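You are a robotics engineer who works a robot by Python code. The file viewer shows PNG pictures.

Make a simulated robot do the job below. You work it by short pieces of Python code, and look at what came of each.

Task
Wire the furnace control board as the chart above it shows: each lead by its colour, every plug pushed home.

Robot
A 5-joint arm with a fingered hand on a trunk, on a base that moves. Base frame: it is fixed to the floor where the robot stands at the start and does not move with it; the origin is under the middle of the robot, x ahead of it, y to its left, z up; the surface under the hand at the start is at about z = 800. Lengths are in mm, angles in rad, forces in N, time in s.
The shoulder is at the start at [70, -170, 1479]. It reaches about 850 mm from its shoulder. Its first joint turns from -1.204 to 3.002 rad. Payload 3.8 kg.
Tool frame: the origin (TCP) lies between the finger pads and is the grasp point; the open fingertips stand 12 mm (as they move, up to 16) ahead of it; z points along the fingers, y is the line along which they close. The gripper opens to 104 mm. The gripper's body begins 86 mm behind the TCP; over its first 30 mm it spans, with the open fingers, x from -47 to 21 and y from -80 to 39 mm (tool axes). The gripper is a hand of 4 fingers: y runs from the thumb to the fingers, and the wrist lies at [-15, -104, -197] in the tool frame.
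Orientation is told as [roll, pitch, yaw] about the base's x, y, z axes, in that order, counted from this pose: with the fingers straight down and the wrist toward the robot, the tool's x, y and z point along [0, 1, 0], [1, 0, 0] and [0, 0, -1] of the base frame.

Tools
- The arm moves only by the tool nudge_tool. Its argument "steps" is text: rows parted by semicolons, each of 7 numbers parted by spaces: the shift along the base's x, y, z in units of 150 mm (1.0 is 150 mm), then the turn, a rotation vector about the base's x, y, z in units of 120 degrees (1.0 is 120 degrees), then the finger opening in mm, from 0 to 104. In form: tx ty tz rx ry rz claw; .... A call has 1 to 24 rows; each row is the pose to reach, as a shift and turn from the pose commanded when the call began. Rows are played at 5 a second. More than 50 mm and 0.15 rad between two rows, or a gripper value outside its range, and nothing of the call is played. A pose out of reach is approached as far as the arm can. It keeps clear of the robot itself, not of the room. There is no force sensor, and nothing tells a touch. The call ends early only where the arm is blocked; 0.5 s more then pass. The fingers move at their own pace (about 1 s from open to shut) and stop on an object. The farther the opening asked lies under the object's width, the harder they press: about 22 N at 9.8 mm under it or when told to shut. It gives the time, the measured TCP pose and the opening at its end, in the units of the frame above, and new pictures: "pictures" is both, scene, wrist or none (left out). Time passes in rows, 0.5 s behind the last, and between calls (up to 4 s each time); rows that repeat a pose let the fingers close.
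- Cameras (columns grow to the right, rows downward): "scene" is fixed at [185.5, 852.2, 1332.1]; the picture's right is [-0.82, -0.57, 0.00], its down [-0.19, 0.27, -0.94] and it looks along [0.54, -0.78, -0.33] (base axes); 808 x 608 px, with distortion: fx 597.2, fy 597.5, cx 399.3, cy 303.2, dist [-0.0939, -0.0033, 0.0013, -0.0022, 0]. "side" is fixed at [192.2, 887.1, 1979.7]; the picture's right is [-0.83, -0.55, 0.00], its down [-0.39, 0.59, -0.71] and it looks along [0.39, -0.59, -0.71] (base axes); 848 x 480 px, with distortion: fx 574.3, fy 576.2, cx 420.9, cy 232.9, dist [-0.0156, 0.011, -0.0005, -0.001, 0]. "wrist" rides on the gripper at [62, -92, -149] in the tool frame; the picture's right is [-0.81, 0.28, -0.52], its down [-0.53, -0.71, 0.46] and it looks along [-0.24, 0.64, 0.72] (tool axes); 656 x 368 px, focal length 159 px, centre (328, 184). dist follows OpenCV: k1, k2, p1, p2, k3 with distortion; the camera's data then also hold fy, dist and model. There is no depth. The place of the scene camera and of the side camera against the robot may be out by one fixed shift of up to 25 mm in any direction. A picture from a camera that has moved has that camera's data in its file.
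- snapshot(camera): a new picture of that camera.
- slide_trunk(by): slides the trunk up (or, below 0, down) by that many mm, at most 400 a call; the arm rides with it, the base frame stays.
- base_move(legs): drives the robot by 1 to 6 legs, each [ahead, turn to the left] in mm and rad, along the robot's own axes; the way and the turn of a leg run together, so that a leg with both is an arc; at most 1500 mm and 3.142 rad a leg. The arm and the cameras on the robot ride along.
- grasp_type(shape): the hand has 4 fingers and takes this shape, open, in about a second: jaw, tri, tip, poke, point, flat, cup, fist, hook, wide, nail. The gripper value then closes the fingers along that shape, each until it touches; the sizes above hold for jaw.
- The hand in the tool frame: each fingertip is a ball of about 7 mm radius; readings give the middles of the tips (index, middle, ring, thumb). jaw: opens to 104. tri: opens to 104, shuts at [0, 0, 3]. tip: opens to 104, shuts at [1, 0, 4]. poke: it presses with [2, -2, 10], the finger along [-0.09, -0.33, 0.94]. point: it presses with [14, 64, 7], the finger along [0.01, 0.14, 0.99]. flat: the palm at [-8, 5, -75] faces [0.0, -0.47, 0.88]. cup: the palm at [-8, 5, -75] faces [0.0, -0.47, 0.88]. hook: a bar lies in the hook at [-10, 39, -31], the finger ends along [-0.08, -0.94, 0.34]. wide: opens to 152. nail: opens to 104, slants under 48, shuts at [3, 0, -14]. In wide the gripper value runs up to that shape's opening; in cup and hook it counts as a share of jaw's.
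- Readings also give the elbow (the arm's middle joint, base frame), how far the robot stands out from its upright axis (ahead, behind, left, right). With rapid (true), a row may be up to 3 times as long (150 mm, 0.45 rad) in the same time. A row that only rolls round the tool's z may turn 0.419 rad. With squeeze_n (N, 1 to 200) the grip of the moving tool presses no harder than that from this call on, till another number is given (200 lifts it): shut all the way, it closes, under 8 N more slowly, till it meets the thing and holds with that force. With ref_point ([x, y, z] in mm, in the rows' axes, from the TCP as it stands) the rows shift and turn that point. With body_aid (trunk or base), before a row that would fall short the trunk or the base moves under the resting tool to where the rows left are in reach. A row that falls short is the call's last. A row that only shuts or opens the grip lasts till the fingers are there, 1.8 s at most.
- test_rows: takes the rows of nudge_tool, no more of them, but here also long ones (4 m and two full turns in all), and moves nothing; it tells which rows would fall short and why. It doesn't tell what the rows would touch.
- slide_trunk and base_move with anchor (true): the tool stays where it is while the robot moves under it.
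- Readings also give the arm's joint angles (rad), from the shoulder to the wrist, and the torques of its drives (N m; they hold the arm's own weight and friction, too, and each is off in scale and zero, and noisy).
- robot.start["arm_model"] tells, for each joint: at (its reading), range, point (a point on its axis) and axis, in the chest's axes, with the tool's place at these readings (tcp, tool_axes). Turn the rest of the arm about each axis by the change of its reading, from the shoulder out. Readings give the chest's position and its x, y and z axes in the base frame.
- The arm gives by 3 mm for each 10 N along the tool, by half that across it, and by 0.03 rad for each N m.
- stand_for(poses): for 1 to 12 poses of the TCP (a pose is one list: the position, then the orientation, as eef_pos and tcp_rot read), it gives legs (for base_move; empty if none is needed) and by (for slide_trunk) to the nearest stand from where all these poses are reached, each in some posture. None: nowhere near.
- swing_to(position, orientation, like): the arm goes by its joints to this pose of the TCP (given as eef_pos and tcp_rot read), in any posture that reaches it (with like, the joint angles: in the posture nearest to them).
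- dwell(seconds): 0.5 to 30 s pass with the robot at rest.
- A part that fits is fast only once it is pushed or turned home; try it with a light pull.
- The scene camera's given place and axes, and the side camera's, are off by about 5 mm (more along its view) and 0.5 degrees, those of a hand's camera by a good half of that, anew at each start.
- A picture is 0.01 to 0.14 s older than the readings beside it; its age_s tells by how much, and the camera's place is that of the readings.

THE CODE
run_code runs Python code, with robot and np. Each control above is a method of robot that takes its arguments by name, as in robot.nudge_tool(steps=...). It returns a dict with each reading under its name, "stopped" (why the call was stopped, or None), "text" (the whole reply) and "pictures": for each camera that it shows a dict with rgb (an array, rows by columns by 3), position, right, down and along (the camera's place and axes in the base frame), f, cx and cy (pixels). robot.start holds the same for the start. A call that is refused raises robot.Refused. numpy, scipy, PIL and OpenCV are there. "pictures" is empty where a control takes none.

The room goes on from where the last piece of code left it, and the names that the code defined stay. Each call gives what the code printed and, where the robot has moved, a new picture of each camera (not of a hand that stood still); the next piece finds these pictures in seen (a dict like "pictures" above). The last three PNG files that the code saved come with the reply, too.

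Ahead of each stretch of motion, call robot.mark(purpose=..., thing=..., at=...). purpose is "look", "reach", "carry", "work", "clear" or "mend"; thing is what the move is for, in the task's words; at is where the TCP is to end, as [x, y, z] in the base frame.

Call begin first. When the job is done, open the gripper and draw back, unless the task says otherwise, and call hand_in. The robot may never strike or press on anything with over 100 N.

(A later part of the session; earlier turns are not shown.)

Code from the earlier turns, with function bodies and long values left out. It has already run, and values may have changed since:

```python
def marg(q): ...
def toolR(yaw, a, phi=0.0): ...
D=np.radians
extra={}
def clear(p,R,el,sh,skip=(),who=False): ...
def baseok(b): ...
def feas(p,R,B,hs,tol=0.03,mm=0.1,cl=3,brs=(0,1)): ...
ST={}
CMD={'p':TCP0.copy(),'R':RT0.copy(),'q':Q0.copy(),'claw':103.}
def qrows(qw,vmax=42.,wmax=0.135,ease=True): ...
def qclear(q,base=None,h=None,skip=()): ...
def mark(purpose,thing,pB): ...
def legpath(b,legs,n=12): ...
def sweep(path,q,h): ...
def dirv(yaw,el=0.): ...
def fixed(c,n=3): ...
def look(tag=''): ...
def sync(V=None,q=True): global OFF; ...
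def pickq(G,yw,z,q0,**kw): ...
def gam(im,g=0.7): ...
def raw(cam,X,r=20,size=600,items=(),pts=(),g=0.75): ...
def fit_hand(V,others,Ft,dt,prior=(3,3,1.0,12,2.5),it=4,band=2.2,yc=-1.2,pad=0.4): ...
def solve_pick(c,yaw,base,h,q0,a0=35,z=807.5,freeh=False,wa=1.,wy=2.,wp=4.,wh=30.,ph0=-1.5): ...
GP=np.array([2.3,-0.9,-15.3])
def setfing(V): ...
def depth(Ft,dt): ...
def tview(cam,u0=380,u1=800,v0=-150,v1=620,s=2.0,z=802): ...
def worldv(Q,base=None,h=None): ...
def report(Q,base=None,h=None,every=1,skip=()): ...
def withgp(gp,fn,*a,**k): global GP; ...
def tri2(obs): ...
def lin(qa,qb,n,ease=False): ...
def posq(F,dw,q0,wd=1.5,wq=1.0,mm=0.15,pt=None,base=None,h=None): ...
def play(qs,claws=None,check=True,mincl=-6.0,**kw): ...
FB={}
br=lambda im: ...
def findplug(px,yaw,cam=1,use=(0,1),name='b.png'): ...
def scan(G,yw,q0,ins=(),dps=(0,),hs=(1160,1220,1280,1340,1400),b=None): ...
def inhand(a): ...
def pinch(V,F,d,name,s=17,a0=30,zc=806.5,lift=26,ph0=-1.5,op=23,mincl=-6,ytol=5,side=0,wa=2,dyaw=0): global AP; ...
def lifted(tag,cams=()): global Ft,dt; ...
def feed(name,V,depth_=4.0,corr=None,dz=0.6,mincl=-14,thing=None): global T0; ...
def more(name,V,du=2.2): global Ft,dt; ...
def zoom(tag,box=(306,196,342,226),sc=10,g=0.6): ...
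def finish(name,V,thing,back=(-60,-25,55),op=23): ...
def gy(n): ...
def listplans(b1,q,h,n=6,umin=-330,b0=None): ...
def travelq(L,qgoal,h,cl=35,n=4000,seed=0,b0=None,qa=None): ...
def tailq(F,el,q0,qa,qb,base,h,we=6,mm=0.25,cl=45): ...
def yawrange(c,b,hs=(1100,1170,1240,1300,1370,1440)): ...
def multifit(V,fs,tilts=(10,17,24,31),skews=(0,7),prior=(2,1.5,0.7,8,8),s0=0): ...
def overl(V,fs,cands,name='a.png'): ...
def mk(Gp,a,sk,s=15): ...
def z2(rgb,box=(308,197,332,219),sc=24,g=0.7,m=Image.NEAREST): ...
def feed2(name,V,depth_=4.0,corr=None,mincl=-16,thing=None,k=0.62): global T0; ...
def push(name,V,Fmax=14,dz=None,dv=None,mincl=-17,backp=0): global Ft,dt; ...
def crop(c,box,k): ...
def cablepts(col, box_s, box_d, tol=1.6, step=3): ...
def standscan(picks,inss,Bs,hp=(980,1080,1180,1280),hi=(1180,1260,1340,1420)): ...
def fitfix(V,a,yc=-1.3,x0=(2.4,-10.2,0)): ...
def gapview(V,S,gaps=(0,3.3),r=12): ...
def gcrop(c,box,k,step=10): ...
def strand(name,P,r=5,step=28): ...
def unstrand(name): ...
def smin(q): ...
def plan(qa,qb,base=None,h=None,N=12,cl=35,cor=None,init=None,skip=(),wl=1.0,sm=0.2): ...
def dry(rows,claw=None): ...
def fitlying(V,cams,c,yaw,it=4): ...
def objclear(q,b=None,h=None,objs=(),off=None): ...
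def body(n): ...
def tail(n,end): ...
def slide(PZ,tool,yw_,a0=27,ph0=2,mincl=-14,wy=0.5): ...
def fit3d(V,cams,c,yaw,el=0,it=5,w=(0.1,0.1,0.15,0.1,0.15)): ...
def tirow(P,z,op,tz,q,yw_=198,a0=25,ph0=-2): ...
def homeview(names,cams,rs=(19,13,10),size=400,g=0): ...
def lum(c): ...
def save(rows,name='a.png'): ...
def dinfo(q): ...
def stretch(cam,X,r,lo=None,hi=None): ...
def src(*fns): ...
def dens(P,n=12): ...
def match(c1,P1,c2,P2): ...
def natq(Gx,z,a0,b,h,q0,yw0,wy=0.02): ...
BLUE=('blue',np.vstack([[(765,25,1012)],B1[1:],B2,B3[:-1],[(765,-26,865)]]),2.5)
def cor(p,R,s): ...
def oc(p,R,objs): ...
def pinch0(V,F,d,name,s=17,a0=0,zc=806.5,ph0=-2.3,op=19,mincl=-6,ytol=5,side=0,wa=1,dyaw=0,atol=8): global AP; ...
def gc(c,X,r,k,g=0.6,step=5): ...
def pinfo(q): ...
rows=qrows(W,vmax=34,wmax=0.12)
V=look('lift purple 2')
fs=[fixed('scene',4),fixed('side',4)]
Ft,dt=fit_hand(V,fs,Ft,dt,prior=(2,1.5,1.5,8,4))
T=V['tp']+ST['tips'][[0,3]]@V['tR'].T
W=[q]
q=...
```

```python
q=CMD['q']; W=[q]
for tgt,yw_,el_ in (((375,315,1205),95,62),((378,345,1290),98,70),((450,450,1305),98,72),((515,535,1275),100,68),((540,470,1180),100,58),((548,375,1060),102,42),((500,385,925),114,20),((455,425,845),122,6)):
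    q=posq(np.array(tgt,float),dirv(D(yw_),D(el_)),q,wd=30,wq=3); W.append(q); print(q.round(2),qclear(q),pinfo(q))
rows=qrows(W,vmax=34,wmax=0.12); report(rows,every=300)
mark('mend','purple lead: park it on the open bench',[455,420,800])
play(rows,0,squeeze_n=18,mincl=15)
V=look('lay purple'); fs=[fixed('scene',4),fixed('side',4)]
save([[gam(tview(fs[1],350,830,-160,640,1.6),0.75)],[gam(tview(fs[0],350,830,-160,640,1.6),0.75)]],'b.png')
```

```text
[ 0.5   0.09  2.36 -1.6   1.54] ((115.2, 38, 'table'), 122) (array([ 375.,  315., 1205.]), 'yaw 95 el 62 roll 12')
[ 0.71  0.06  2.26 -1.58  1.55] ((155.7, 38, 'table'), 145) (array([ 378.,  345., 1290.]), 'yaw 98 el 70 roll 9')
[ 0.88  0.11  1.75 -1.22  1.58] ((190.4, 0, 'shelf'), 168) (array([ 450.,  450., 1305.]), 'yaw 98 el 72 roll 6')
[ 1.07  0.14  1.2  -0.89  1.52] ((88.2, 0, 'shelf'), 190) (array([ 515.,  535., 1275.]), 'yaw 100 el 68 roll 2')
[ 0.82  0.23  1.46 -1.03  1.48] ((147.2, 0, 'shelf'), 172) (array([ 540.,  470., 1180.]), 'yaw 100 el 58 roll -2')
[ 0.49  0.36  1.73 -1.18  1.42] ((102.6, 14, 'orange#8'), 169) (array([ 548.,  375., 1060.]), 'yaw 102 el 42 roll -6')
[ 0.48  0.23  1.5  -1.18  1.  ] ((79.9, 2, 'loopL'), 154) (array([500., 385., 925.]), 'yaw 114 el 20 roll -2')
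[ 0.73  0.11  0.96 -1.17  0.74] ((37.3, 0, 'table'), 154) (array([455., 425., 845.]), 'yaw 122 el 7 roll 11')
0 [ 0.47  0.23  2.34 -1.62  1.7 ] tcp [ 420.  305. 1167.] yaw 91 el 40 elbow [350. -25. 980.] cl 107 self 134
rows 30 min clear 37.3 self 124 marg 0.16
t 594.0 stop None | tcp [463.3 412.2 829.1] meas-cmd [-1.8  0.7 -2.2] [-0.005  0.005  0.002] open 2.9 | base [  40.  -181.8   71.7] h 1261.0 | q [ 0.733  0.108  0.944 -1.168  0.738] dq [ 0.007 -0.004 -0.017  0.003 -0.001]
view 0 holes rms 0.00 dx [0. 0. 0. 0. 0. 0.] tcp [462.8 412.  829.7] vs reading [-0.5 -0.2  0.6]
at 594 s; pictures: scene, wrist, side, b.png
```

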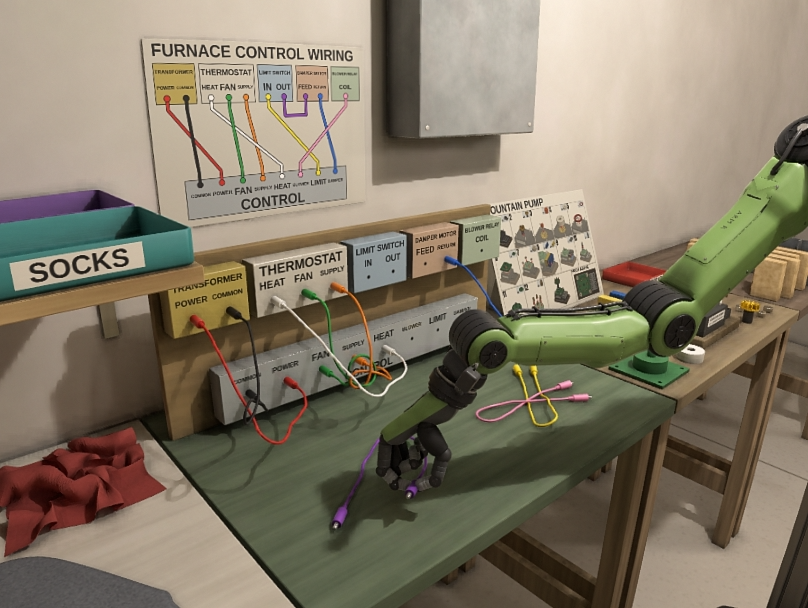

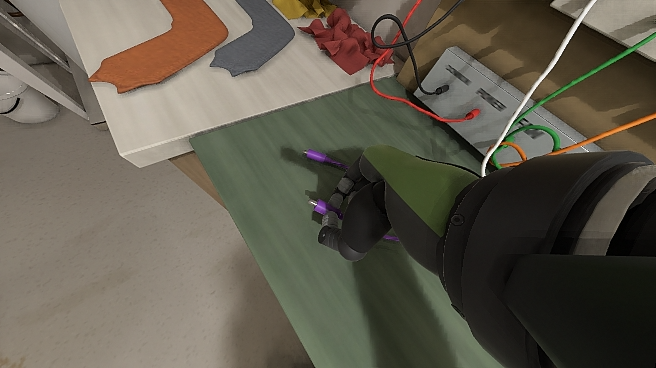

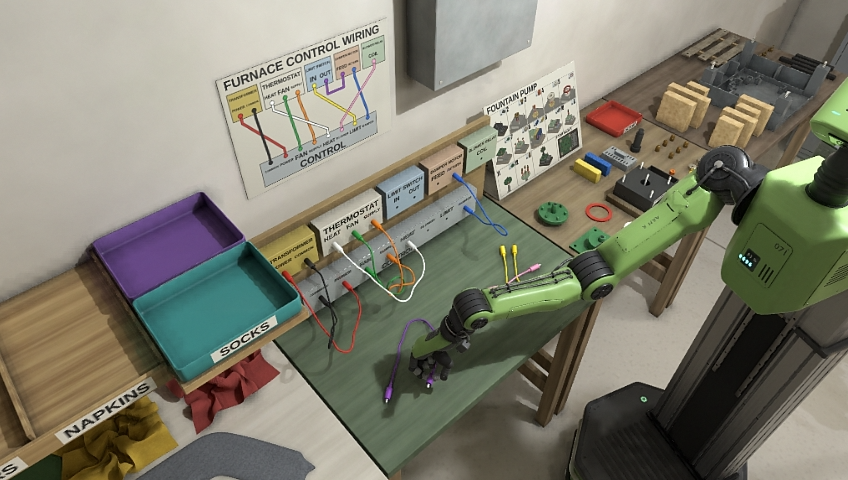

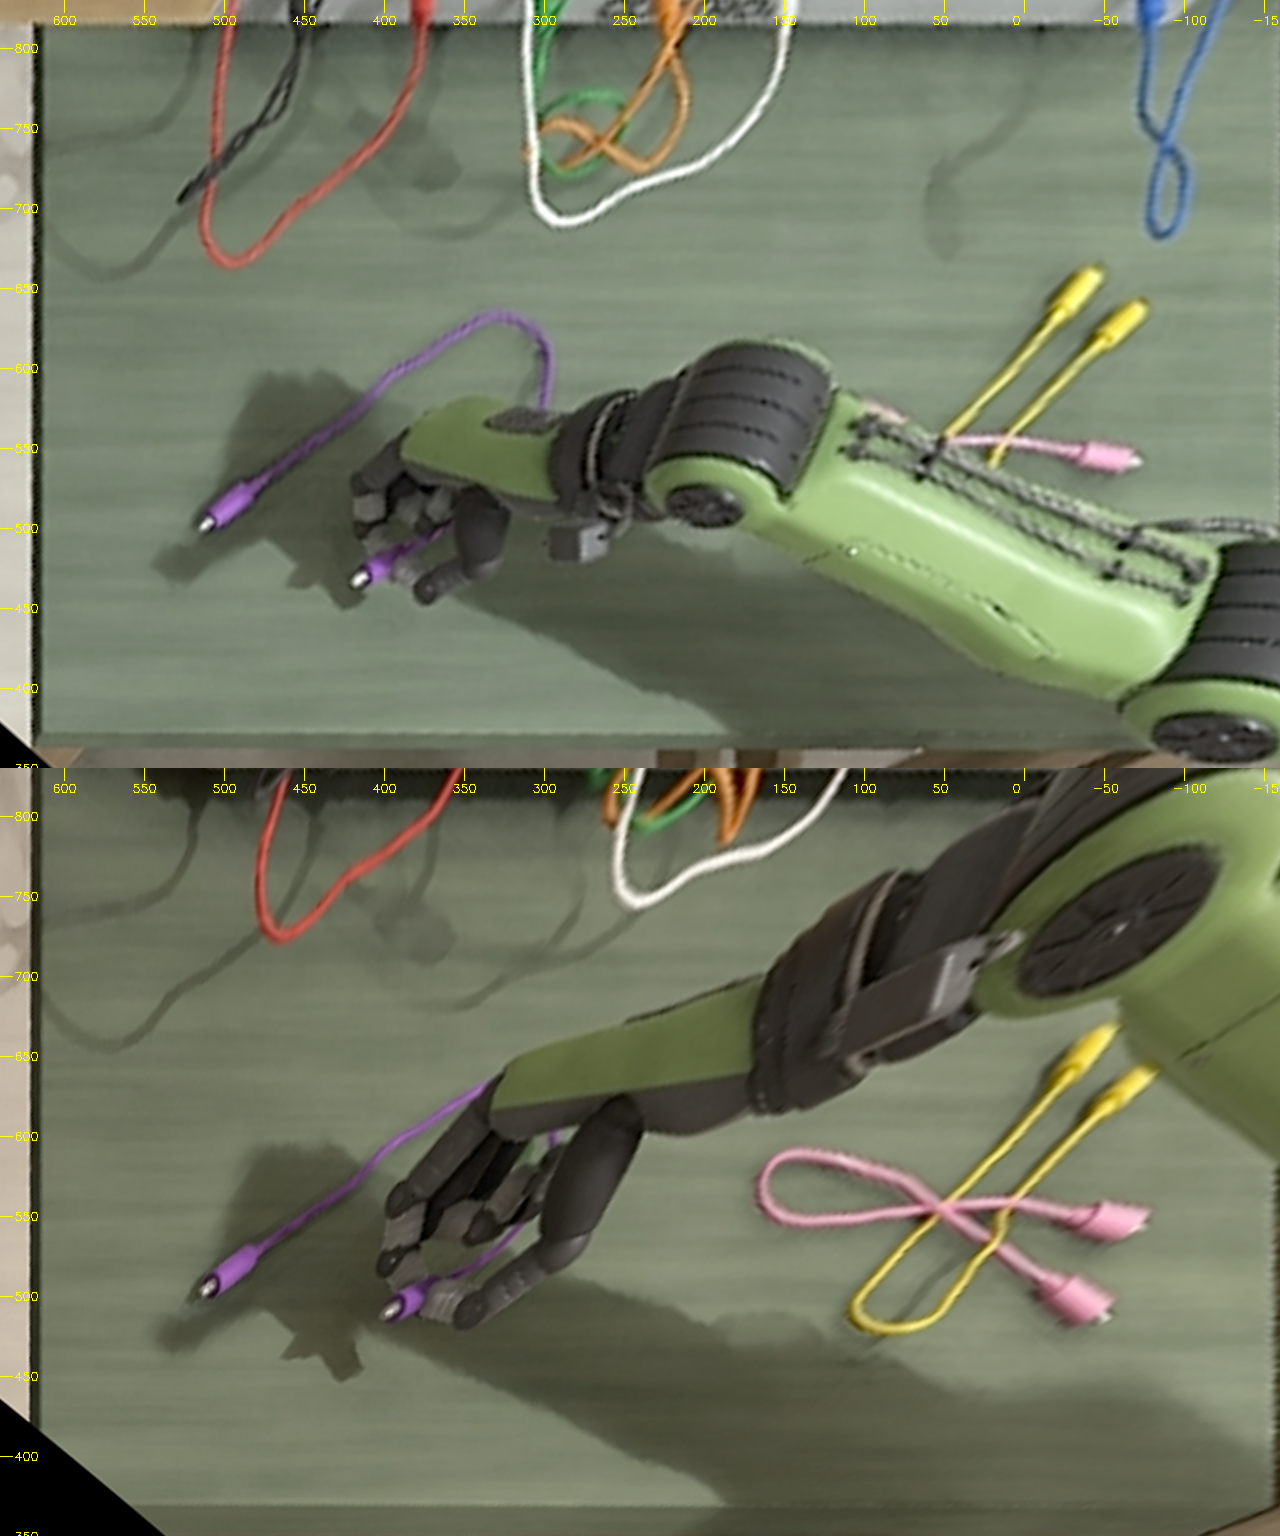

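```python
sync(V); GT=ST['tips'][[0,3]].mean(0); q=CMD['q']; W=[q]
for tgt,a_ in (((447,440,824),14),((438,458,813),13),((435,463,808),12)):
    q,e,er=withgp(GT,pickq,np.array(tgt,float),D(125),tgt[2],q,a0=a_,wa=2,wy=0.02,ph0=-1.5); W.append(q); print(q.round(2),e,er,qclear(q),pinfo(q))
qu,e,er=withgp(GT,pickq,np.array([437,455,0.]),D(125),830,q,a0=14,wa=2,wy=0.02,ph0=-1.5); print(qu.round(2),e)
qu2,e,er=withgp(GT,pickq,np.array([445,420,0.]),D(125),880,qu,a0=22,wa=2,wy=0.02,ph0=-1.5); print(qu2.round(2),e)
rows=list(qrows(W,vmax=16,wmax=0.08)); dry(rows)
```

```text
[ 0.71  0.07  0.86 -0.86  0.46] [14.  13.4 -1.5] 0.0 ((21.6, 5, 'table'), 150) (array([435., 452., 823.]), 'yaw 139 el 5 roll -2')
[ 0.8   0.05  0.65 -0.75  0.4 ] [13.  16.5 -1.5] 0.0 ((10.7, 5, 'table'), 156) (array([425., 470., 812.]), 'yaw 142 el 4 roll -2')
[ 0.85  0.04  0.54 -0.69  0.37] [12.  18.3 -1.5] 0.0 ((5.8, 5, 'table'), 160) (array([422., 474., 806.]), 'yaw 144 el 3 roll -2')
[ 0.76  0.05  0.79 -0.84  0.43] [14.  15.2 -1.5]
[ 0.59  0.09  1.24 -1.07  0.68] [22.   3.7 -1.5]
smin 0.14 every row is in reach
at 594 s; pictures: scene, wrist, side
```

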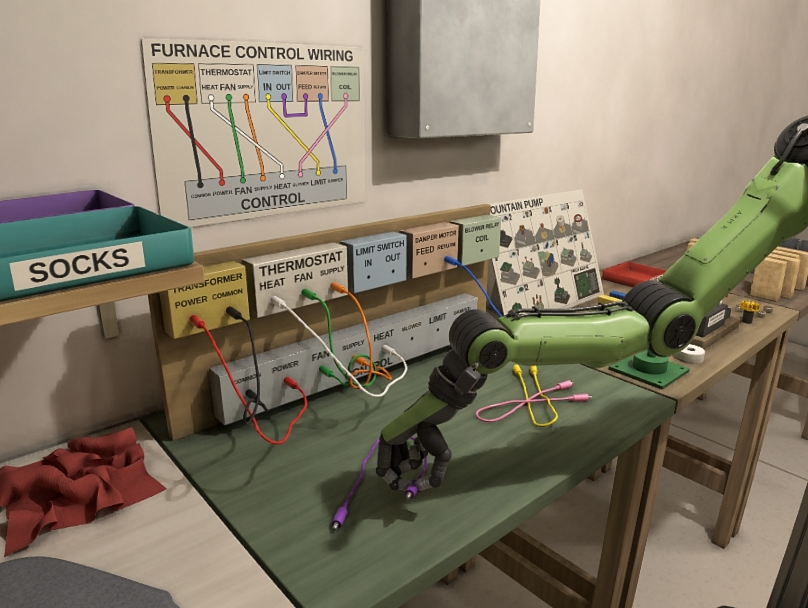

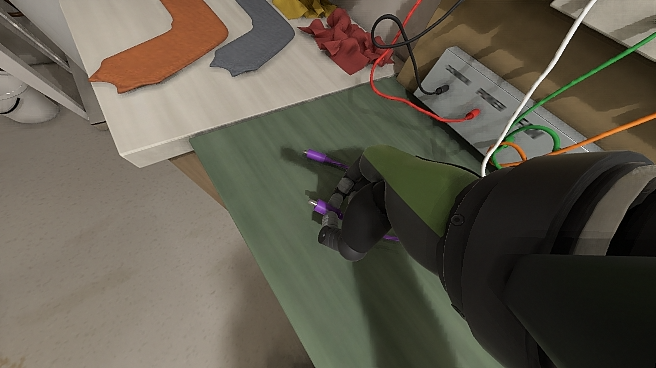

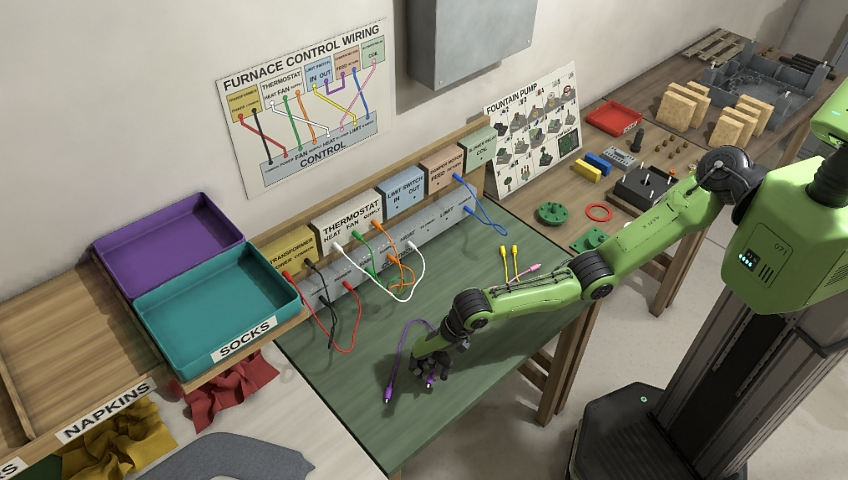

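```python
q=CMD['q']; W=[q]
for tgt,a_ in (((452,432,826),22),((444,445,815),26),((441,449,808.5),27)):
    q,e,er=withgp(GT,pickq,np.array(tgt,float),D(125),tgt[2],q,a0=a_,wa=2,wy=0.02,ph0=-1.5); W.append(q); print(q.round(2),e,er,qclear(q),pinfo(q))
qu,e,er=withgp(GT,pickq,np.array([442,447,0.]),D(125),828,q,a0=27,wa=2,wy=0.02,ph0=-1.5)
qu2,e,er=withgp(GT,pickq,np.array([448,420,0.]),D(125),870,qu,a0=28,wa=2,wy=0.02,ph0=-1.5)
rows=list(qrows(W,vmax=14,wmax=0.08))
play(rows,0,squeeze_n=8)
mark('clear','purple lead: parked',[448,425,857])
rows=[q,q]+lin(q,qu,2)+lin(qu,qu2,2)
play(rows,[15,21,23,23,23,23],squeeze_n=8)
V=look('parked purple'); fs=[fixed('scene',4),fixed('side',4)]
save([[gam(tview(fs[1],350,830,-160,640,1.6),0.75)],[gam(tview(fs[0],350,830,-160,640,1.6),0.75)]],'b.png')
```

```text
[ 0.63  0.08  0.98 -0.85  0.67] [22.   4.  -1.5] 0.0 ((22.9, 5, 'table'), 146) (array([442., 446., 827.]), 'yaw 130 el 13 roll -2')
[ 0.65  0.07  0.88 -0.74  0.74] [26.   1.9 -1.5] 0.0 ((11.5, 5, 'table'), 146) (array([435., 459., 818.]), 'yaw 128 el 17 roll -2')
[ 0.66  0.06  0.83 -0.69  0.75] [27.   1.5 -1.5] 0.0 ((4.8, 5, 'table'), 146) (array([432., 463., 811.]), 'yaw 127 el 18 roll -2')
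t 595.7 stop None | tcp [443.3 448.9 795.4] meas-cmd [ 1.4 -4.4  0.6] [ 0.004 -0.005 -0.001] open 3.2 | base [  39.8 -182.4   71.7] h 1261.1 | q [ 0.649  0.065  0.857 -0.703  0.75 ] dq [-0.012  0.004  0.025 -0.01  -0.001]
t 598.8 stop None | tcp [446.  423.9 856.7] meas-cmd [-3.1 -1.   1. ] [ 0.002 -0.    -0.001] open 23.3 | base [  40.  -181.6   71.7] h 1261.0 | q [ 0.538  0.094  1.258 -0.99   0.819] dq [-0.007 -0.001  0.015 -0.007  0.002]
view 0 holes rms 0.00 dx [0. 0. 0. 0. 0. 0.] tcp [446.5 422.8 854.8] vs reading [ 0.6 -1.  -1.9]
at 599 s; pictures: scene, wrist, side, b.png
```

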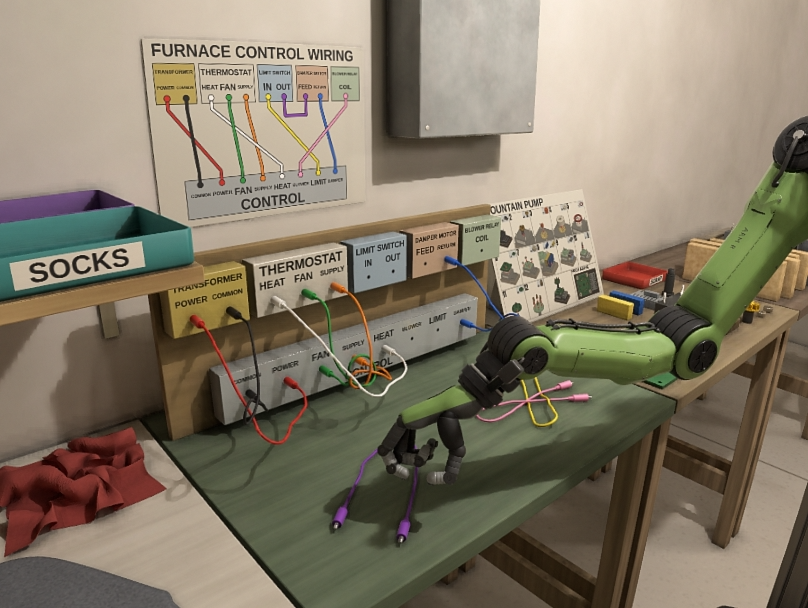

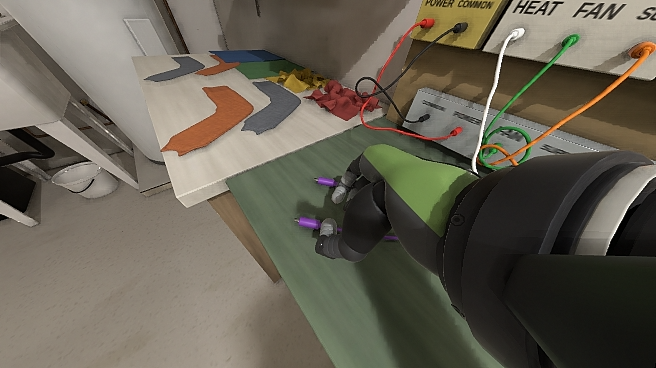

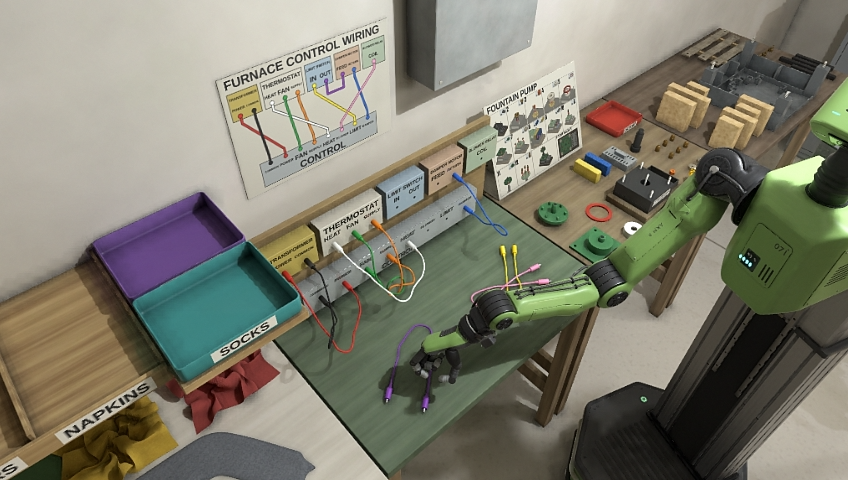

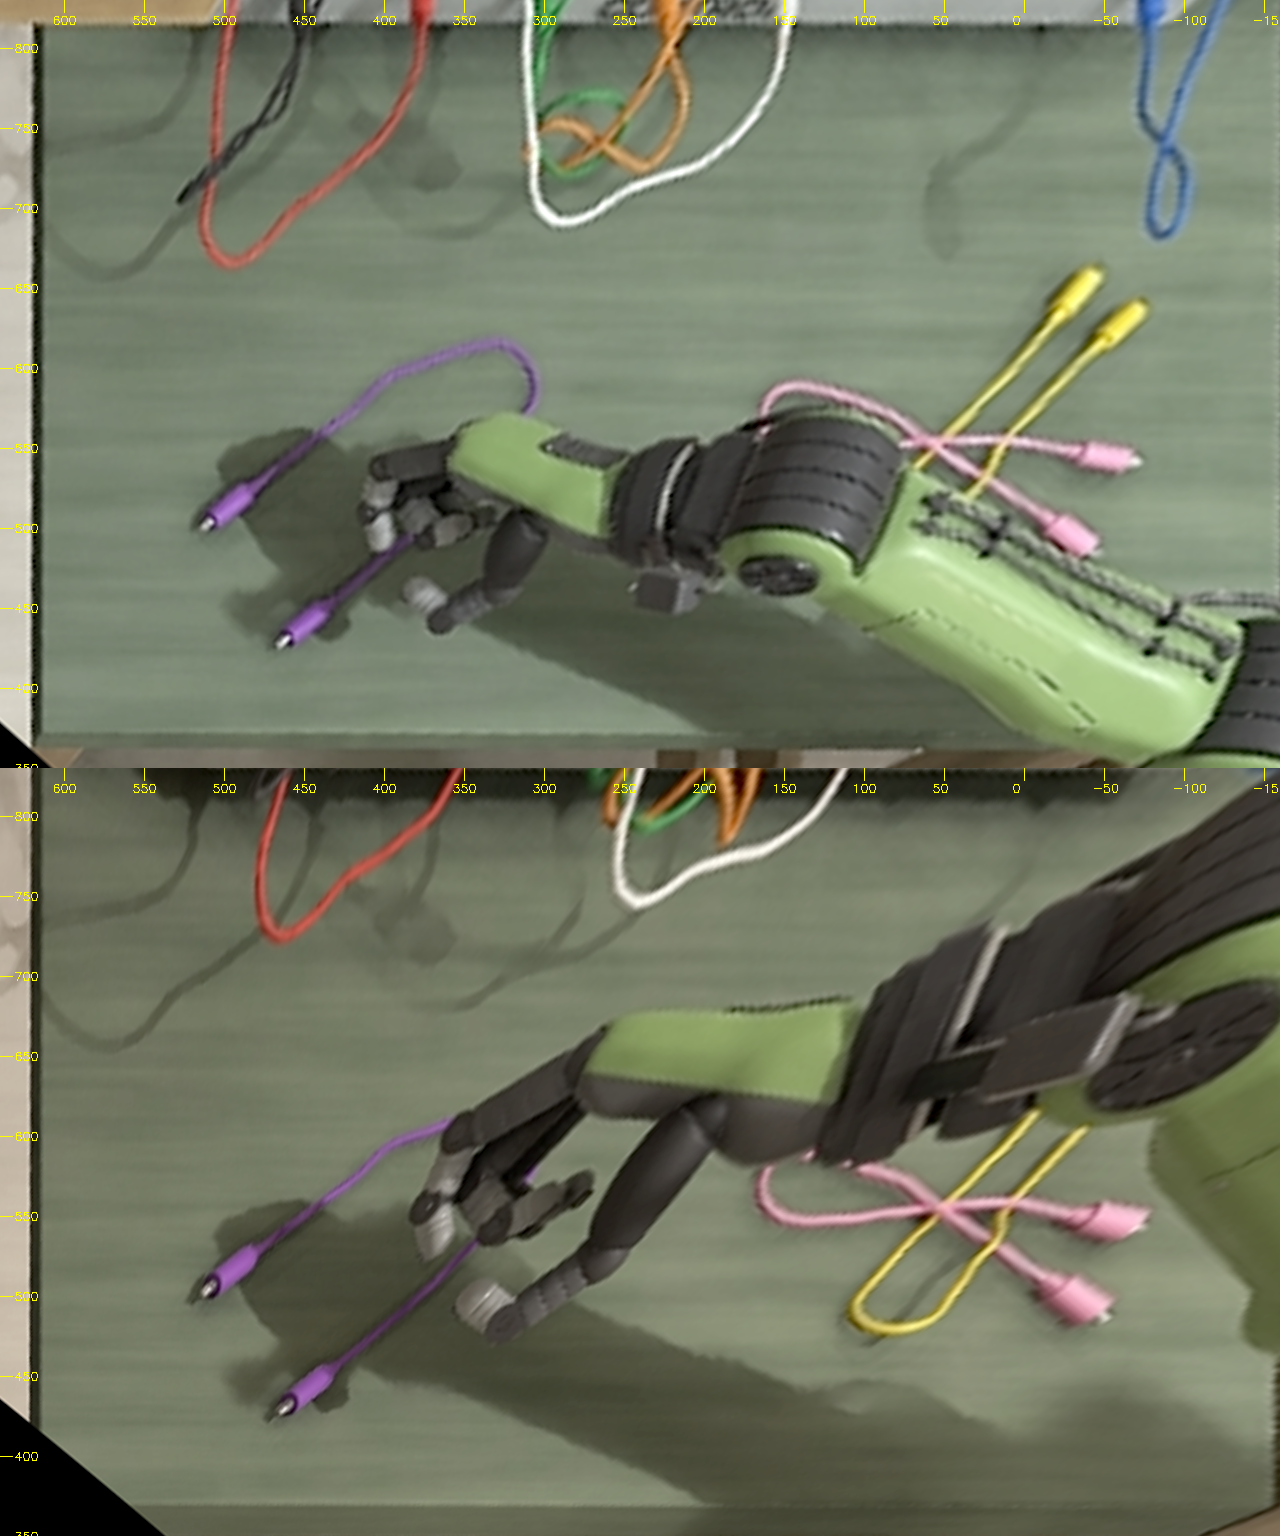

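```python
sync(V)
for nm,c,y_ in (('pink2',(494,-32,806),-130),('pink1',(543,-52,806),-95),('yellow1',(645,-33,806),-40),('yellow2',(626,-60,806),-47),('purple2',(440,450,806),128),('purple1',(512,498,806),125)):
    F,d,yw=findplug(c,y_,use=(0,) if nm=='pink2' else (0,1),name='c.png' if nm!='pink1' else 'a.png'); FB[nm]=(F,d)
b0=ST['base'].copy()
Bt=np.array([(b0[0],b0[1],D(p)) for p in np.arange(20,131,2.5)])
def scanpick(nm,B,As=(28,20,10,0),hs=np.arange(900,1486,10.),tol=0.03,dys=(0,),top=4):
    F,d=FB[nm]; yw=np.arctan2(d[1],d[0]); G=F-17*d
    for a in As:
        R=toolR(yw,D(a),D(-1.5)); p=G+[0,0,0.7]-R@GP; f=feas(p,R,B,hs,tol=tol,mm=0.1,cl=0)
        if len(f)==0: print(nm,a,'none'); continue
        ps=np.degrees(B[f[:,0].astype(int),2]); print(nm,'tilt',a,'n',len(f))
        for p_ in np.unique(np.round(ps/10)*10):
            k=np.where(np.round(ps/10)*10==p_)[0]; j=k[np.argmax(marg(f[k][:,4:9])-abs(f[k,2])*5)]; print('    ',(B[int(f[j,0])]*[1,1,57.3]).round(),'h',f[k,1].min(),f[k,1].max(),f[j,1],f[j,4:9].round(2),'smin %.2f'%smin(f[j,4:9]))
scanpick('pink1',Bt,As=(28,20,10))
```

```text
plug front [486.3 -35.8 805.5] yaw -126.8
plug front [540.6 -60.  805.5] yaw -100.8
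plug front [657.1 -39.4 805.5] yaw -38.5
plug front [635.5 -67.4 805.5] yaw -46.0
plug front [429.4 462.7 805.5] yaw 128.7
plug front [503.  509.8 805.5] yaw 128.0
pink1 28 none
pink1 20 none
pink1 10 none
at 599 s; pictures: a.png, c.png
```

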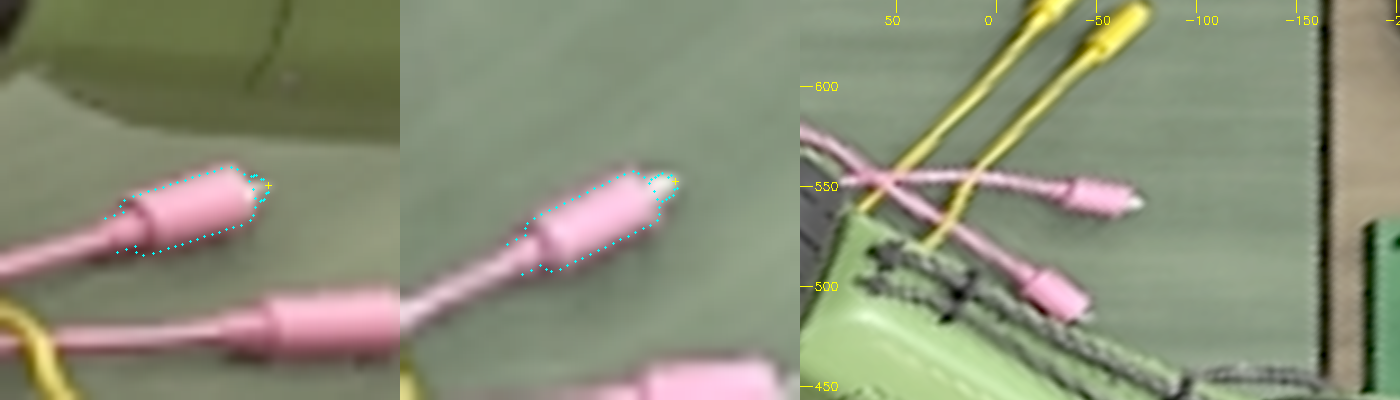

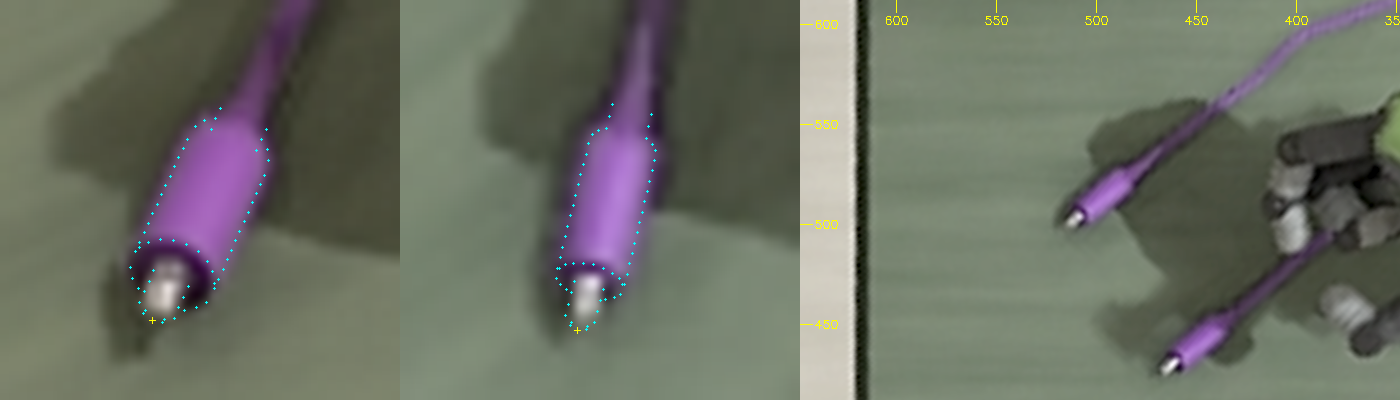

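```python
Bn=np.array([(u,v,D(p)) for u in range(-120,161,20) for v in range(-420,101,20) for p in np.arange(20,131,5)],float); Bn=Bn[baseok(Bn)]
def scan2(nm,B,a,hs=np.arange(900,1486,15.),tol=0.04,ref=None,top=6,dy=0):
    F,d=FB[nm]; yw=np.arctan2(d[1],d[0])+D(dy); G=F-17*d; ref=ST['base'] if ref is None else ref
    R=toolR(yw,D(a),D(-1.5)); p=G+[0,0,0.7]-R@GP; f=feas(p,R,B,hs,tol=tol,mm=0.1,cl=0)
    print(nm,'tilt',a,'n',len(f))
    if len(f)==0: return f
    b=B[f[:,0].astype(int)]; c=np.linalg.norm(b[:,:2]-ref[:2],axis=1)+abs(b[:,2]-ref[2])*120-np.minimum(marg(f[:,4:9]),0.25)*200; seen_=[]
    for j in np.argsort(c):
        key=(round(f[j,4]),round(f[j,5]*1.5),round(f[j,7]),round(f[j,8]/1.5))
        if key in seen_: continue
        seen_.append(key); print('    ',(b[j]*[1,1,57.3]).round(),f[j,1],f[j,4:9].round(2),'smin %.2f cl %.0f'%(smin(f[j,4:9]),f[j,3]))
        if len(seen_)>=top: break
    return f
for nm in ('pink1','pink2','yellow1','yellow2'):
    for a in (28,15): f=scan2(nm,Bn,a,top=4)
```

```text
pink1 tilt 28 n 0
pink1 tilt 15 n 0
pink2 tilt 28 n 0
pink2 tilt 15 n 0
yellow1 tilt 28 n 0
yellow1 tilt 15 n 0
yellow2 tilt 28 n 0
yellow2 tilt 15 n 0
at 599 s; pictures: none, as the robot has not moved
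```

```python
for nm in ('pink1','pink2','yellow1','yellow2'):
    F,d=FB[nm]; yw=np.arctan2(d[1],d[0]); G=F-17*d
    for a in (-20,-10,0,10,20,30):
        R=toolR(yw,D(a),D(-1.5)); p=G+[0,0,0.7]-R@GP; w=p+R@[-15,-104,-197]
        print(nm,a,'wrist',w.round(),oc(p,R,[BLUE])[0][:2],clear(p,R,w+[-150,-100,150],w+[-400,-200,200],('table',),True))
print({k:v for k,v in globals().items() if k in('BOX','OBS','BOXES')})
```

```text
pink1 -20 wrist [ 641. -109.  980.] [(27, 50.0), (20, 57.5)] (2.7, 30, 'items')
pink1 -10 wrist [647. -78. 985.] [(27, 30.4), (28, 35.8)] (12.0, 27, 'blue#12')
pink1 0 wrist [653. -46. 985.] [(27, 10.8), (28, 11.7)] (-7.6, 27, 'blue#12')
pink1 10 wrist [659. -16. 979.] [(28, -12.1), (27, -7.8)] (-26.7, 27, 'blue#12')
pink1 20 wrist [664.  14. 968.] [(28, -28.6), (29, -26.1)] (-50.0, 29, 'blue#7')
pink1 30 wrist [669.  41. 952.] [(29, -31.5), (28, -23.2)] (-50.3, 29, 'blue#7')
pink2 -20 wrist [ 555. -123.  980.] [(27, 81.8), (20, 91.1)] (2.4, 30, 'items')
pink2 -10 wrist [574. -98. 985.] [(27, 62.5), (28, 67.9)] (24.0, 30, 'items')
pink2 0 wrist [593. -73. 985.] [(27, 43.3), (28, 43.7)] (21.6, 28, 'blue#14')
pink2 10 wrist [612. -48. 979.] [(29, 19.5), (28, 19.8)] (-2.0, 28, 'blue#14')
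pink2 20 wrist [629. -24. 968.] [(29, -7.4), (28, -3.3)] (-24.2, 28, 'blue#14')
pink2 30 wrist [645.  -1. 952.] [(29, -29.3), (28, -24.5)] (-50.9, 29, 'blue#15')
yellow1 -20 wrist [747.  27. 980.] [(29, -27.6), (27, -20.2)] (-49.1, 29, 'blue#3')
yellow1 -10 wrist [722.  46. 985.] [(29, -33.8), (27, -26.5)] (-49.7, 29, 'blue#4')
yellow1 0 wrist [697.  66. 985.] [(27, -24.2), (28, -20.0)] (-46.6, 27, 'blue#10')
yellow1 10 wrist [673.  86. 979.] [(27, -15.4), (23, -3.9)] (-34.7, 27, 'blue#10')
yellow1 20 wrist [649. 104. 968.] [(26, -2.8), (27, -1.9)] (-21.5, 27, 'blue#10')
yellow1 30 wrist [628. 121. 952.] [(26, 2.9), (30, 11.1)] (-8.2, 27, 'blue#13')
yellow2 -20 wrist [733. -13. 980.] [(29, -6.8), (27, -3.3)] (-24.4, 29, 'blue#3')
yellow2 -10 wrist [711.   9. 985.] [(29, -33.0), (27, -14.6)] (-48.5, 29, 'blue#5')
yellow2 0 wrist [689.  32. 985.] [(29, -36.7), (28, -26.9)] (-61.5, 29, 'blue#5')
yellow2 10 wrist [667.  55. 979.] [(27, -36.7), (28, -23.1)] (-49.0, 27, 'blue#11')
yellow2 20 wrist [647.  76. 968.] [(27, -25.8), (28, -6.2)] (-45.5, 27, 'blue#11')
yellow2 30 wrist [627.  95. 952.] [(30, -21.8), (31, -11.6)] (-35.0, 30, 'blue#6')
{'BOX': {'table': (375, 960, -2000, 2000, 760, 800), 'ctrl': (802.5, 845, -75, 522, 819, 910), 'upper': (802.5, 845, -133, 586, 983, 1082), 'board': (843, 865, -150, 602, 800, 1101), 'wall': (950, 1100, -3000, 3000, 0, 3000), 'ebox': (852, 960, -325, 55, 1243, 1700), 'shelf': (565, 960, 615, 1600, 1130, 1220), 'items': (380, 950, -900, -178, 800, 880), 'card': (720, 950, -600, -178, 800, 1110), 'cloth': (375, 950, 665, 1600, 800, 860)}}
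at 599 s; pictures: none, as the robot has not moved
```

```python
import contextlib
@contextlib.contextmanager
def without(prefix):
    sv={k:extra.pop(k) for k in list(extra) if k.startswith(prefix)}
    try: yield
    finally: extra.update(sv)
with without('blue#'):
    for nm,a in (('pink1',0),('pink1',28),('pink2',12),('pink2',20),('yellow1',30),('yellow1',22)): f=scan2(nm,Bn,a,top=5)
```

```text
pink1 tilt 0 n 653
     [  40. -180.   55.] 1110.0 [-1.01  2.37  1.57  1.01  0.59] smin 0.47 cl 3
     [  40. -220.   60.] 1110.0 [-1.01  2.33  1.54  1.02  0.63] smin 0.48 cl 3
     [  40. -220.   55.] 990.0 [-0.75  2.46  1.57  1.22  0.78] smin 0.47 cl 3
     [  40. -280.   65.] 1065.0 [-0.91  2.32  1.49  1.1   0.76] smin 0.49 cl 3
     [ -40. -240.   60.] 975.0 [-0.88  2.38  1.15  1.5   0.74] smin 0.44 cl 3
pink1 tilt 28 n 59
     [  60. -340.   75.] 1005.0 [-1.02  2.41  1.16  1.61  1.17] smin 0.43 cl 2
     [  80. -420.   85.] 945.0 [-0.93  2.33  1.    1.77  1.31] smin 0.42 cl 2
     [100.  80.  20.] 1380.0 [ 0.61  0.11  0.44 -1.86 -2.55] smin 0.09 cl 2
pink2 tilt 12 n 1268
     [  40. -180.   55.] 1050.0 [-0.79  2.33  1.78  0.91  1.18] smin 0.49 cl 3
     [  40. -200.   60.] 1095.0 [-0.89  2.25  1.74  0.84  1.14] smin 0.49 cl 3
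     [  40. -200.   55.] 915.0 [-0.49  2.41  1.75  1.16  1.4 ] smin 0.50 cl 3
     [ -80. -220.   60.] 915.0 [-0.74  2.34  1.15  1.53  1.29] smin 0.46 cl 3
     [ -80. -260.   65.] 900.0 [-0.72  2.31  1.08  1.56  1.35] smin 0.46 cl 3
pink2 tilt 20 n 1026
     [  40. -200.   60.] 1065.0 [-0.88  2.31  1.67  1.02  1.26] smin 0.50 cl 3
     [  40. -180.   55.] 975.0 [-0.67  2.39  1.71  1.17  1.37] smin 0.50 cl 3
     [ -20. -260.   65.] 900.0 [-0.64  2.33  1.31  1.5   1.5 ] smin 0.48 cl 3
     [ -40. -220.   60.] 930.0 [-0.75  2.37  1.27  1.5   1.37] smin 0.47 cl 3
yellow1 tilt 30 n 43
     [-100. -100.   75.] 1170.0 [ 0.66  0.9   0.46 -1.88  2.88] smin 0.38 cl 1
     [-80. -20.  65.] 1215.0 [ 0.49  0.8   0.7  -1.9   2.89] smin 0.35 cl 1
yellow1 tilt 22 n 87
     [-60. -80.  65.] 1230.0 [ 0.68  0.71  0.52 -1.89  2.86] smin 0.30 cl 2
     [-20.   0.  55.] 1290.0 [ 0.5   0.58  0.73 -1.87  2.89] smin 0.28 cl 2
at 599 s; pictures: none, as the robot has not moved
```

```python
F,d=FB['pink1']; yw=np.arctan2(d[1],d[0]); G=F-17*d; left=np.array([-d[1],d[0],0])
for ps in (52,55,58):
    b=np.array([b0[0],b0[1],D(ps)])
    for h in (1030,1070,1110):
        q,_,e,er=solve_pick(G,yw,b,h,np.array([-1.0,2.37,1.57,1.0,0.6]),a0=0,z=806.4,wa=1,wy=1.5,ph0=-2)
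        q1,e1,er1=natq(G+[-25,-80,0],806.6,31,b,h,q,D(-115))
        print(ps,h,q.round(2),e,er,qclear(q,b,h,skip=('table',)),objclear(q,b,h,[BLUE,body('pink2')],off=np.zeros(3)),'| tilt',q1.round(2),e1,qclear(q1,b,h,skip=('table',))[0])
```

```text
52 1030 [-0.89  2.47  1.53  1.24  0.76] [ 5.3 -3.3 -4.8] 0.03 ((-13.9, 27, 'blue#12'), 228) [('blue', 4.0, 27), ('pink2', 5.9, 10)] | tilt [-0.96  2.21  1.46  1.45  1.53] [ 44.7 -30.2  -4.8] (-14.5, 29, 'card')
52 1070 [-0.94  2.46  1.57  1.09  0.63] [ 0.1 -0.2 -2.1] 0.0 ((-7.7, 27, 'blue#12'), 234) [('blue', 10.7, 27), ('pink2', 5.4, 10)] | tilt [-1.02  2.21  1.49  1.31  1.43] [ 39.2 -29.7  -3.6] (-11.9, 29, 'card')
52 1110 [-1.07  2.55  1.53  1.04  0.55] [2.6 5.9 0.9] 0.04 ((-17.9, 28, 'blue#14'), 233) [('blue', -1.1, 28), ('pink2', 3.2, 10)] | tilt [-1.06  2.21  1.53  1.14  1.33] [ 32.4 -28.7  -1.9] (-3.8, 29, 'card')
55 1030 [-0.97  2.45  1.41  1.41  0.96] [19.1 -9.9 -6.9] 0.06 ((-31.0, 29, 'blue#8'), 237) [('blue', -12.4, 29), ('pink2', 6.1, 10)] | tilt [-0.99  2.13  1.41  1.55  1.58] [ 50.7 -31.5  -5.9] (-16.1, 29, 'card')
55 1070 [-1.01  2.42  1.46  1.25  0.8 ] [10.7 -6.  -5.9] 0.04 ((-20.1, 27, 'blue#12'), 242) [('blue', -2.7, 27), ('pink2', 5.9, 10)] | tilt [-1.05  2.14  1.43  1.41  1.47] [ 44.8 -30.9  -4.7] (-16.0, 29, 'card')
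55 1110 [-1.03  2.38  1.54  1.05  0.6 ] [ 0.9 -1.2 -3. ] 0.01 ((-8.3, 27, 'blue#12'), 248) [('blue', 10.0, 27), ('pink2', 5.7, 10)] | tilt [-1.1   2.14  1.46  1.24  1.37] [ 37.7 -29.9  -3.2] (-11.1, 29, 'card')
58 1030 [-1.05  2.42  1.3   1.55  1.12] [ 30.6 -14.8  -7.3] 0.06 ((-46.5, 28, 'blue#18'), 245) [('blue', -22.0, 28), ('pink2', 6.4, 0)] | tilt [-1.02  2.06  1.36  1.63  1.62] [ 56.2 -32.4  -6.8] (-15.5, 29, 'items')
58 1070 [-1.09  2.4   1.35  1.4   0.97] [ 23.1 -11.4  -6.9] 0.06 ((-38.1, 29, 'blue#8'), 249) [('blue', -19.4, 29), ('pink2', 6.1, 10)] | tilt [-1.08  2.07  1.38  1.5   1.51] [ 49.8 -31.8  -5.6] (-17.1, 29, 'card')
58 1110 [-1.1   2.36  1.43  1.2   0.77] [11.8 -6.4 -5.9] 0.04 ((-21.6, 27, 'blue#12'), 254) [('blue', -4.2, 27), ('pink2', 5.8, 10)] | tilt [-1.13  2.08  1.41  1.33  1.39] [ 42.4 -30.6  -4.1] (-14.9, 29, 'card')
at 599 s; pictures: none, as the robot has not moved
```

```python
b1=np.array([b0[0],b0[1],D(54)]); h1=1100
qp,_,e,er=solve_pick(G,yw,b1,h1,np.array([-1.0,2.37,1.57,1.0,0.6]),a0=-1,z=806.4,wa=1,wy=1.5,ph0=-2); print(qp.round(2),e,er,objclear(qp,b1,h1,[BLUE,body('pink2')],off=np.zeros(3)))
qh,_,e,er=solve_pick(G+16*d+8*left,yw,b1,h1,qp,a0=-2,z=806.4+42,wa=1,wy=0.4,ph0=-2); print(qh.round(2),e,er,marg(qh[None]))
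for h in (1100,1140,1180,1220,1261): print(h,qclear(qh,b1,h),objclear(qh,b1,h,[BLUE],off=np.zeros(3)))
print(qclear(qh),worldv(qh[None])[0].round())
def cor(p,R,s): return np.r_[np.maximum(np.interp(s,[0,0.2,0.8,1],[850,930,960,990])-p[:,2],0)/6,np.maximum(p[:,2]-1120,0)/10,np.maximum(330-p[:,0],0)/10]
Q=plan(CMD['q'],qh,N=14,cl=45,cor=cor,sm=0.27); rows=qrows(Q,vmax=45,wmax=0.14); report(rows,every=3); dry(rows)
```

```text
[-1.    2.4   1.56  1.05  0.59] [-0.5 -0.6 -2.6] 0.01 [('blue', 12.3, 27), ('pink2', 5.8, 10)]
[-0.96  2.34  1.47  1.24  1.07] [ 17.8 -22.4  -4.6] 0.03 [0.194]
1100 ((5.8, 27, 'blue#14'), 249) [('blue', 20.7, 27)]
1140 ((16.8, 19, 'blue#14'), 249) [('blue', 28.0, 19)]
1180 ((43.3, 16, 'blue#14'), 249) [('blue', 54.4, 16)]
1220 ((58.5, 15, 'blue#14'), 249) [('blue', 69.2, 15)]
1261 ((70.8, 29, 'card'), 249) [('blue', 97.2, 15)]
((115.2, 5, 'blue#14'), 249) [[485.  86. 994.]]
0 [ 0.5   0.14  1.32 -0.97  0.83] tcp [469. 410. 863.] yaw 122 el -2 elbow [325.  -6. 980.] cl 72 self 145
3 [ 0.3   0.38  1.59 -0.87  0.87] tcp [565. 331. 907.] yaw 119 el -5 elbow [382. -92. 970.] cl 47 self 172
6 [ 0.03  0.74  1.78 -0.74  0.92] tcp [633. 232. 936.] yaw 121 el -19 elbow [ 453. -205. 1012.] cl 58 self 227
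9 [-0.26  1.1   1.86 -0.5   0.96] tcp [640. 174. 944.] yaw 135 el -35 elbow [ 507. -275. 1106.] cl 49 self 272
12 [-0.46  1.42  1.84 -0.18  0.99] tcp [620. 163. 952.] yaw 159 el -46 elbow [ 542. -271. 1201.] cl 61 self 301
15 [-0.61  1.69  1.76  0.19  1.02] tcp [586. 155. 955.] yaw -170 el -47 elbow [ 557. -230. 1277.] cl 76 self 309
18 [-0.73  1.94  1.66  0.57  1.04] tcp [548. 137. 961.] yaw -141 el -40 elbow [ 556. -170. 1331.] cl 89 self 291
21 [-0.86  2.17  1.55  0.95  1.06] tcp [512. 110. 976.] yaw -120 el -26 elbow [ 541. -102. 1364.] cl 98 self 267
24 [-0.96  2.34  1.47  1.24  1.07] tcp [485.  86. 994.] yaw -106 el -12 elbow [ 520.  -44. 1373.] cl 115 self 249
rows 25 min clear 35.6 self 145 marg 0.19
smin 0.29 every row is in reach
at 599 s; pictures: scene, wrist, side
```

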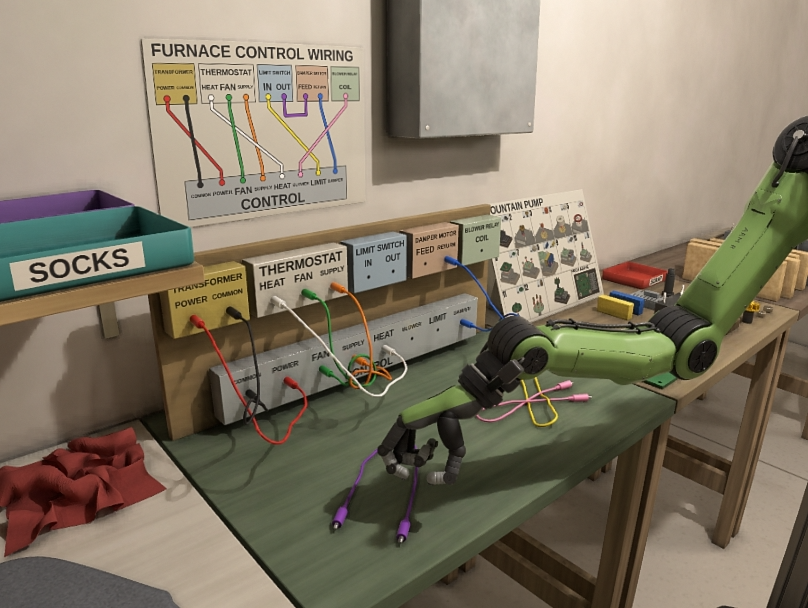

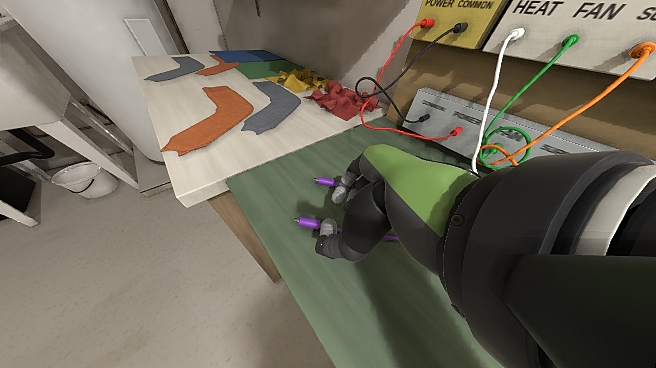

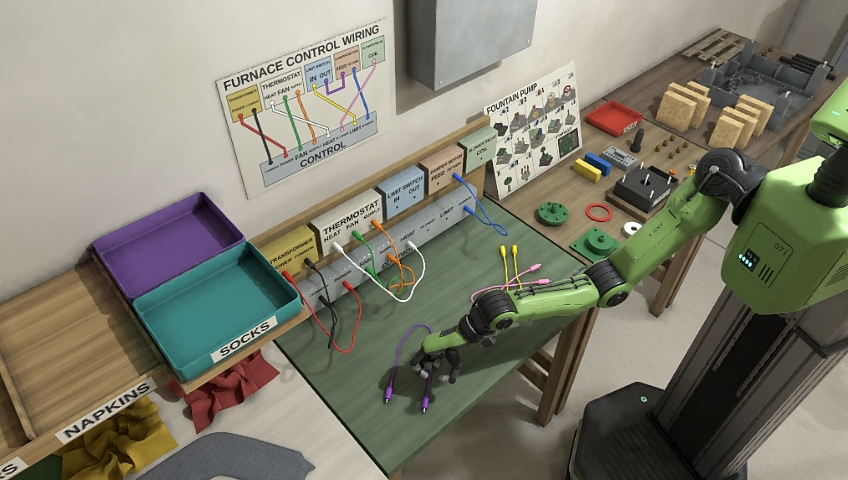

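```python
b1=np.array([b0[0],b0[1],D(52.5)]); h1=1078
qp,_,e,er=solve_pick(G,yw,b1,h1,np.array([-1.0,2.37,1.57,1.0,0.6]),a0=-1,z=806.4,wa=1,wy=1.5,ph0=-2); print(qp.round(2),e,er,objclear(qp,b1,h1,[BLUE,body('pink2')],off=np.zeros(3)))
qh,_,e,er=solve_pick(G+12*d+8*left,yw,b1,h1,qp,a0=-2,z=806.4+40,wa=1.5,wy=1,wp=1.5,ph0=-2); print(qh.round(2),e,er,marg(qh[None]))
for h in (h1,h1+40,h1+80,1261): print(h,qclear(qh,b1,h),objclear(qh,b1,h,[BLUE],off=np.zeros(3)))
def cor(p,R,s): return np.r_[np.maximum(np.interp(s,[0,0.2,0.8,1],[850,940,975,1000])-p[:,2],0)/6,np.maximum(p[:,2]-1120,0)/10,np.maximum(330-p[:,0],0)/10]
Q=plan(CMD['q'],qh,N=14,cl=50,cor=cor,sm=0.27); rows=qrows(Q,vmax=45,wmax=0.14); report(rows,every=6); dry(rows)
legs=[[0,b1[2]-ST['base'][2]]]; c,tp_=sweep(legpath(ST['base'],legs),qh,ST['h']); print(c.min())
```

```text
[-0.95  2.43  1.58  1.07  0.61] [-0.8 -0.3 -2.3] 0.0 [('blue', 12.5, 27), ('pink2', 5.7, 10)]
[-0.89  2.36  1.51  1.27  0.63] [-1.2 -1.2 -9.4] 0.01 [0.207]
1078 ((12.0, 27, 'blue#14'), 243) [('blue', 27.4, 27)]
1118 ((27.1, 27, 'blue#14'), 243) [('blue', 43.8, 27)]
1158 ((37.0, 30, 'card'), 243) [('blue', 61.3, 16)]
1261 ((49.1, 30, 'card'), 243) [('blue', 113.2, 5)]
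0 [ 0.51  0.13  1.31 -0.95  0.82] tcp [470. 416. 868.] yaw 123 el -2 elbow [325.  -2. 982.] cl 76 self 145
6 [ 0.17  0.68  1.71 -0.54  0.79] tcp [630. 293. 998.] yaw 125 el -15 elbow [ 448. -164. 1006.] cl 52 self 215
12 [-0.33  1.28  1.78 -0.02  0.75] tcp [619. 193. 981.] yaw 154 el -49 elbow [ 530. -274. 1160.] cl 70 self 296
18 [-0.63  1.83  1.68  0.58  0.69] tcp [557. 156. 984.] yaw -137 el -57 elbow [ 558. -200. 1313.] cl 100 self 301
24 [-0.87  2.32  1.52  1.23  0.64] tcp [ 482.  109. 1011.] yaw -91 el -33 elbow [ 520.  -60. 1388.] cl 141 self 247
rows 26 min clear 46.2 self 145 marg 0.21
smin 0.37 every row is in reach
49.08042491055153
at 599 s; pictures: scene, wrist, side
```

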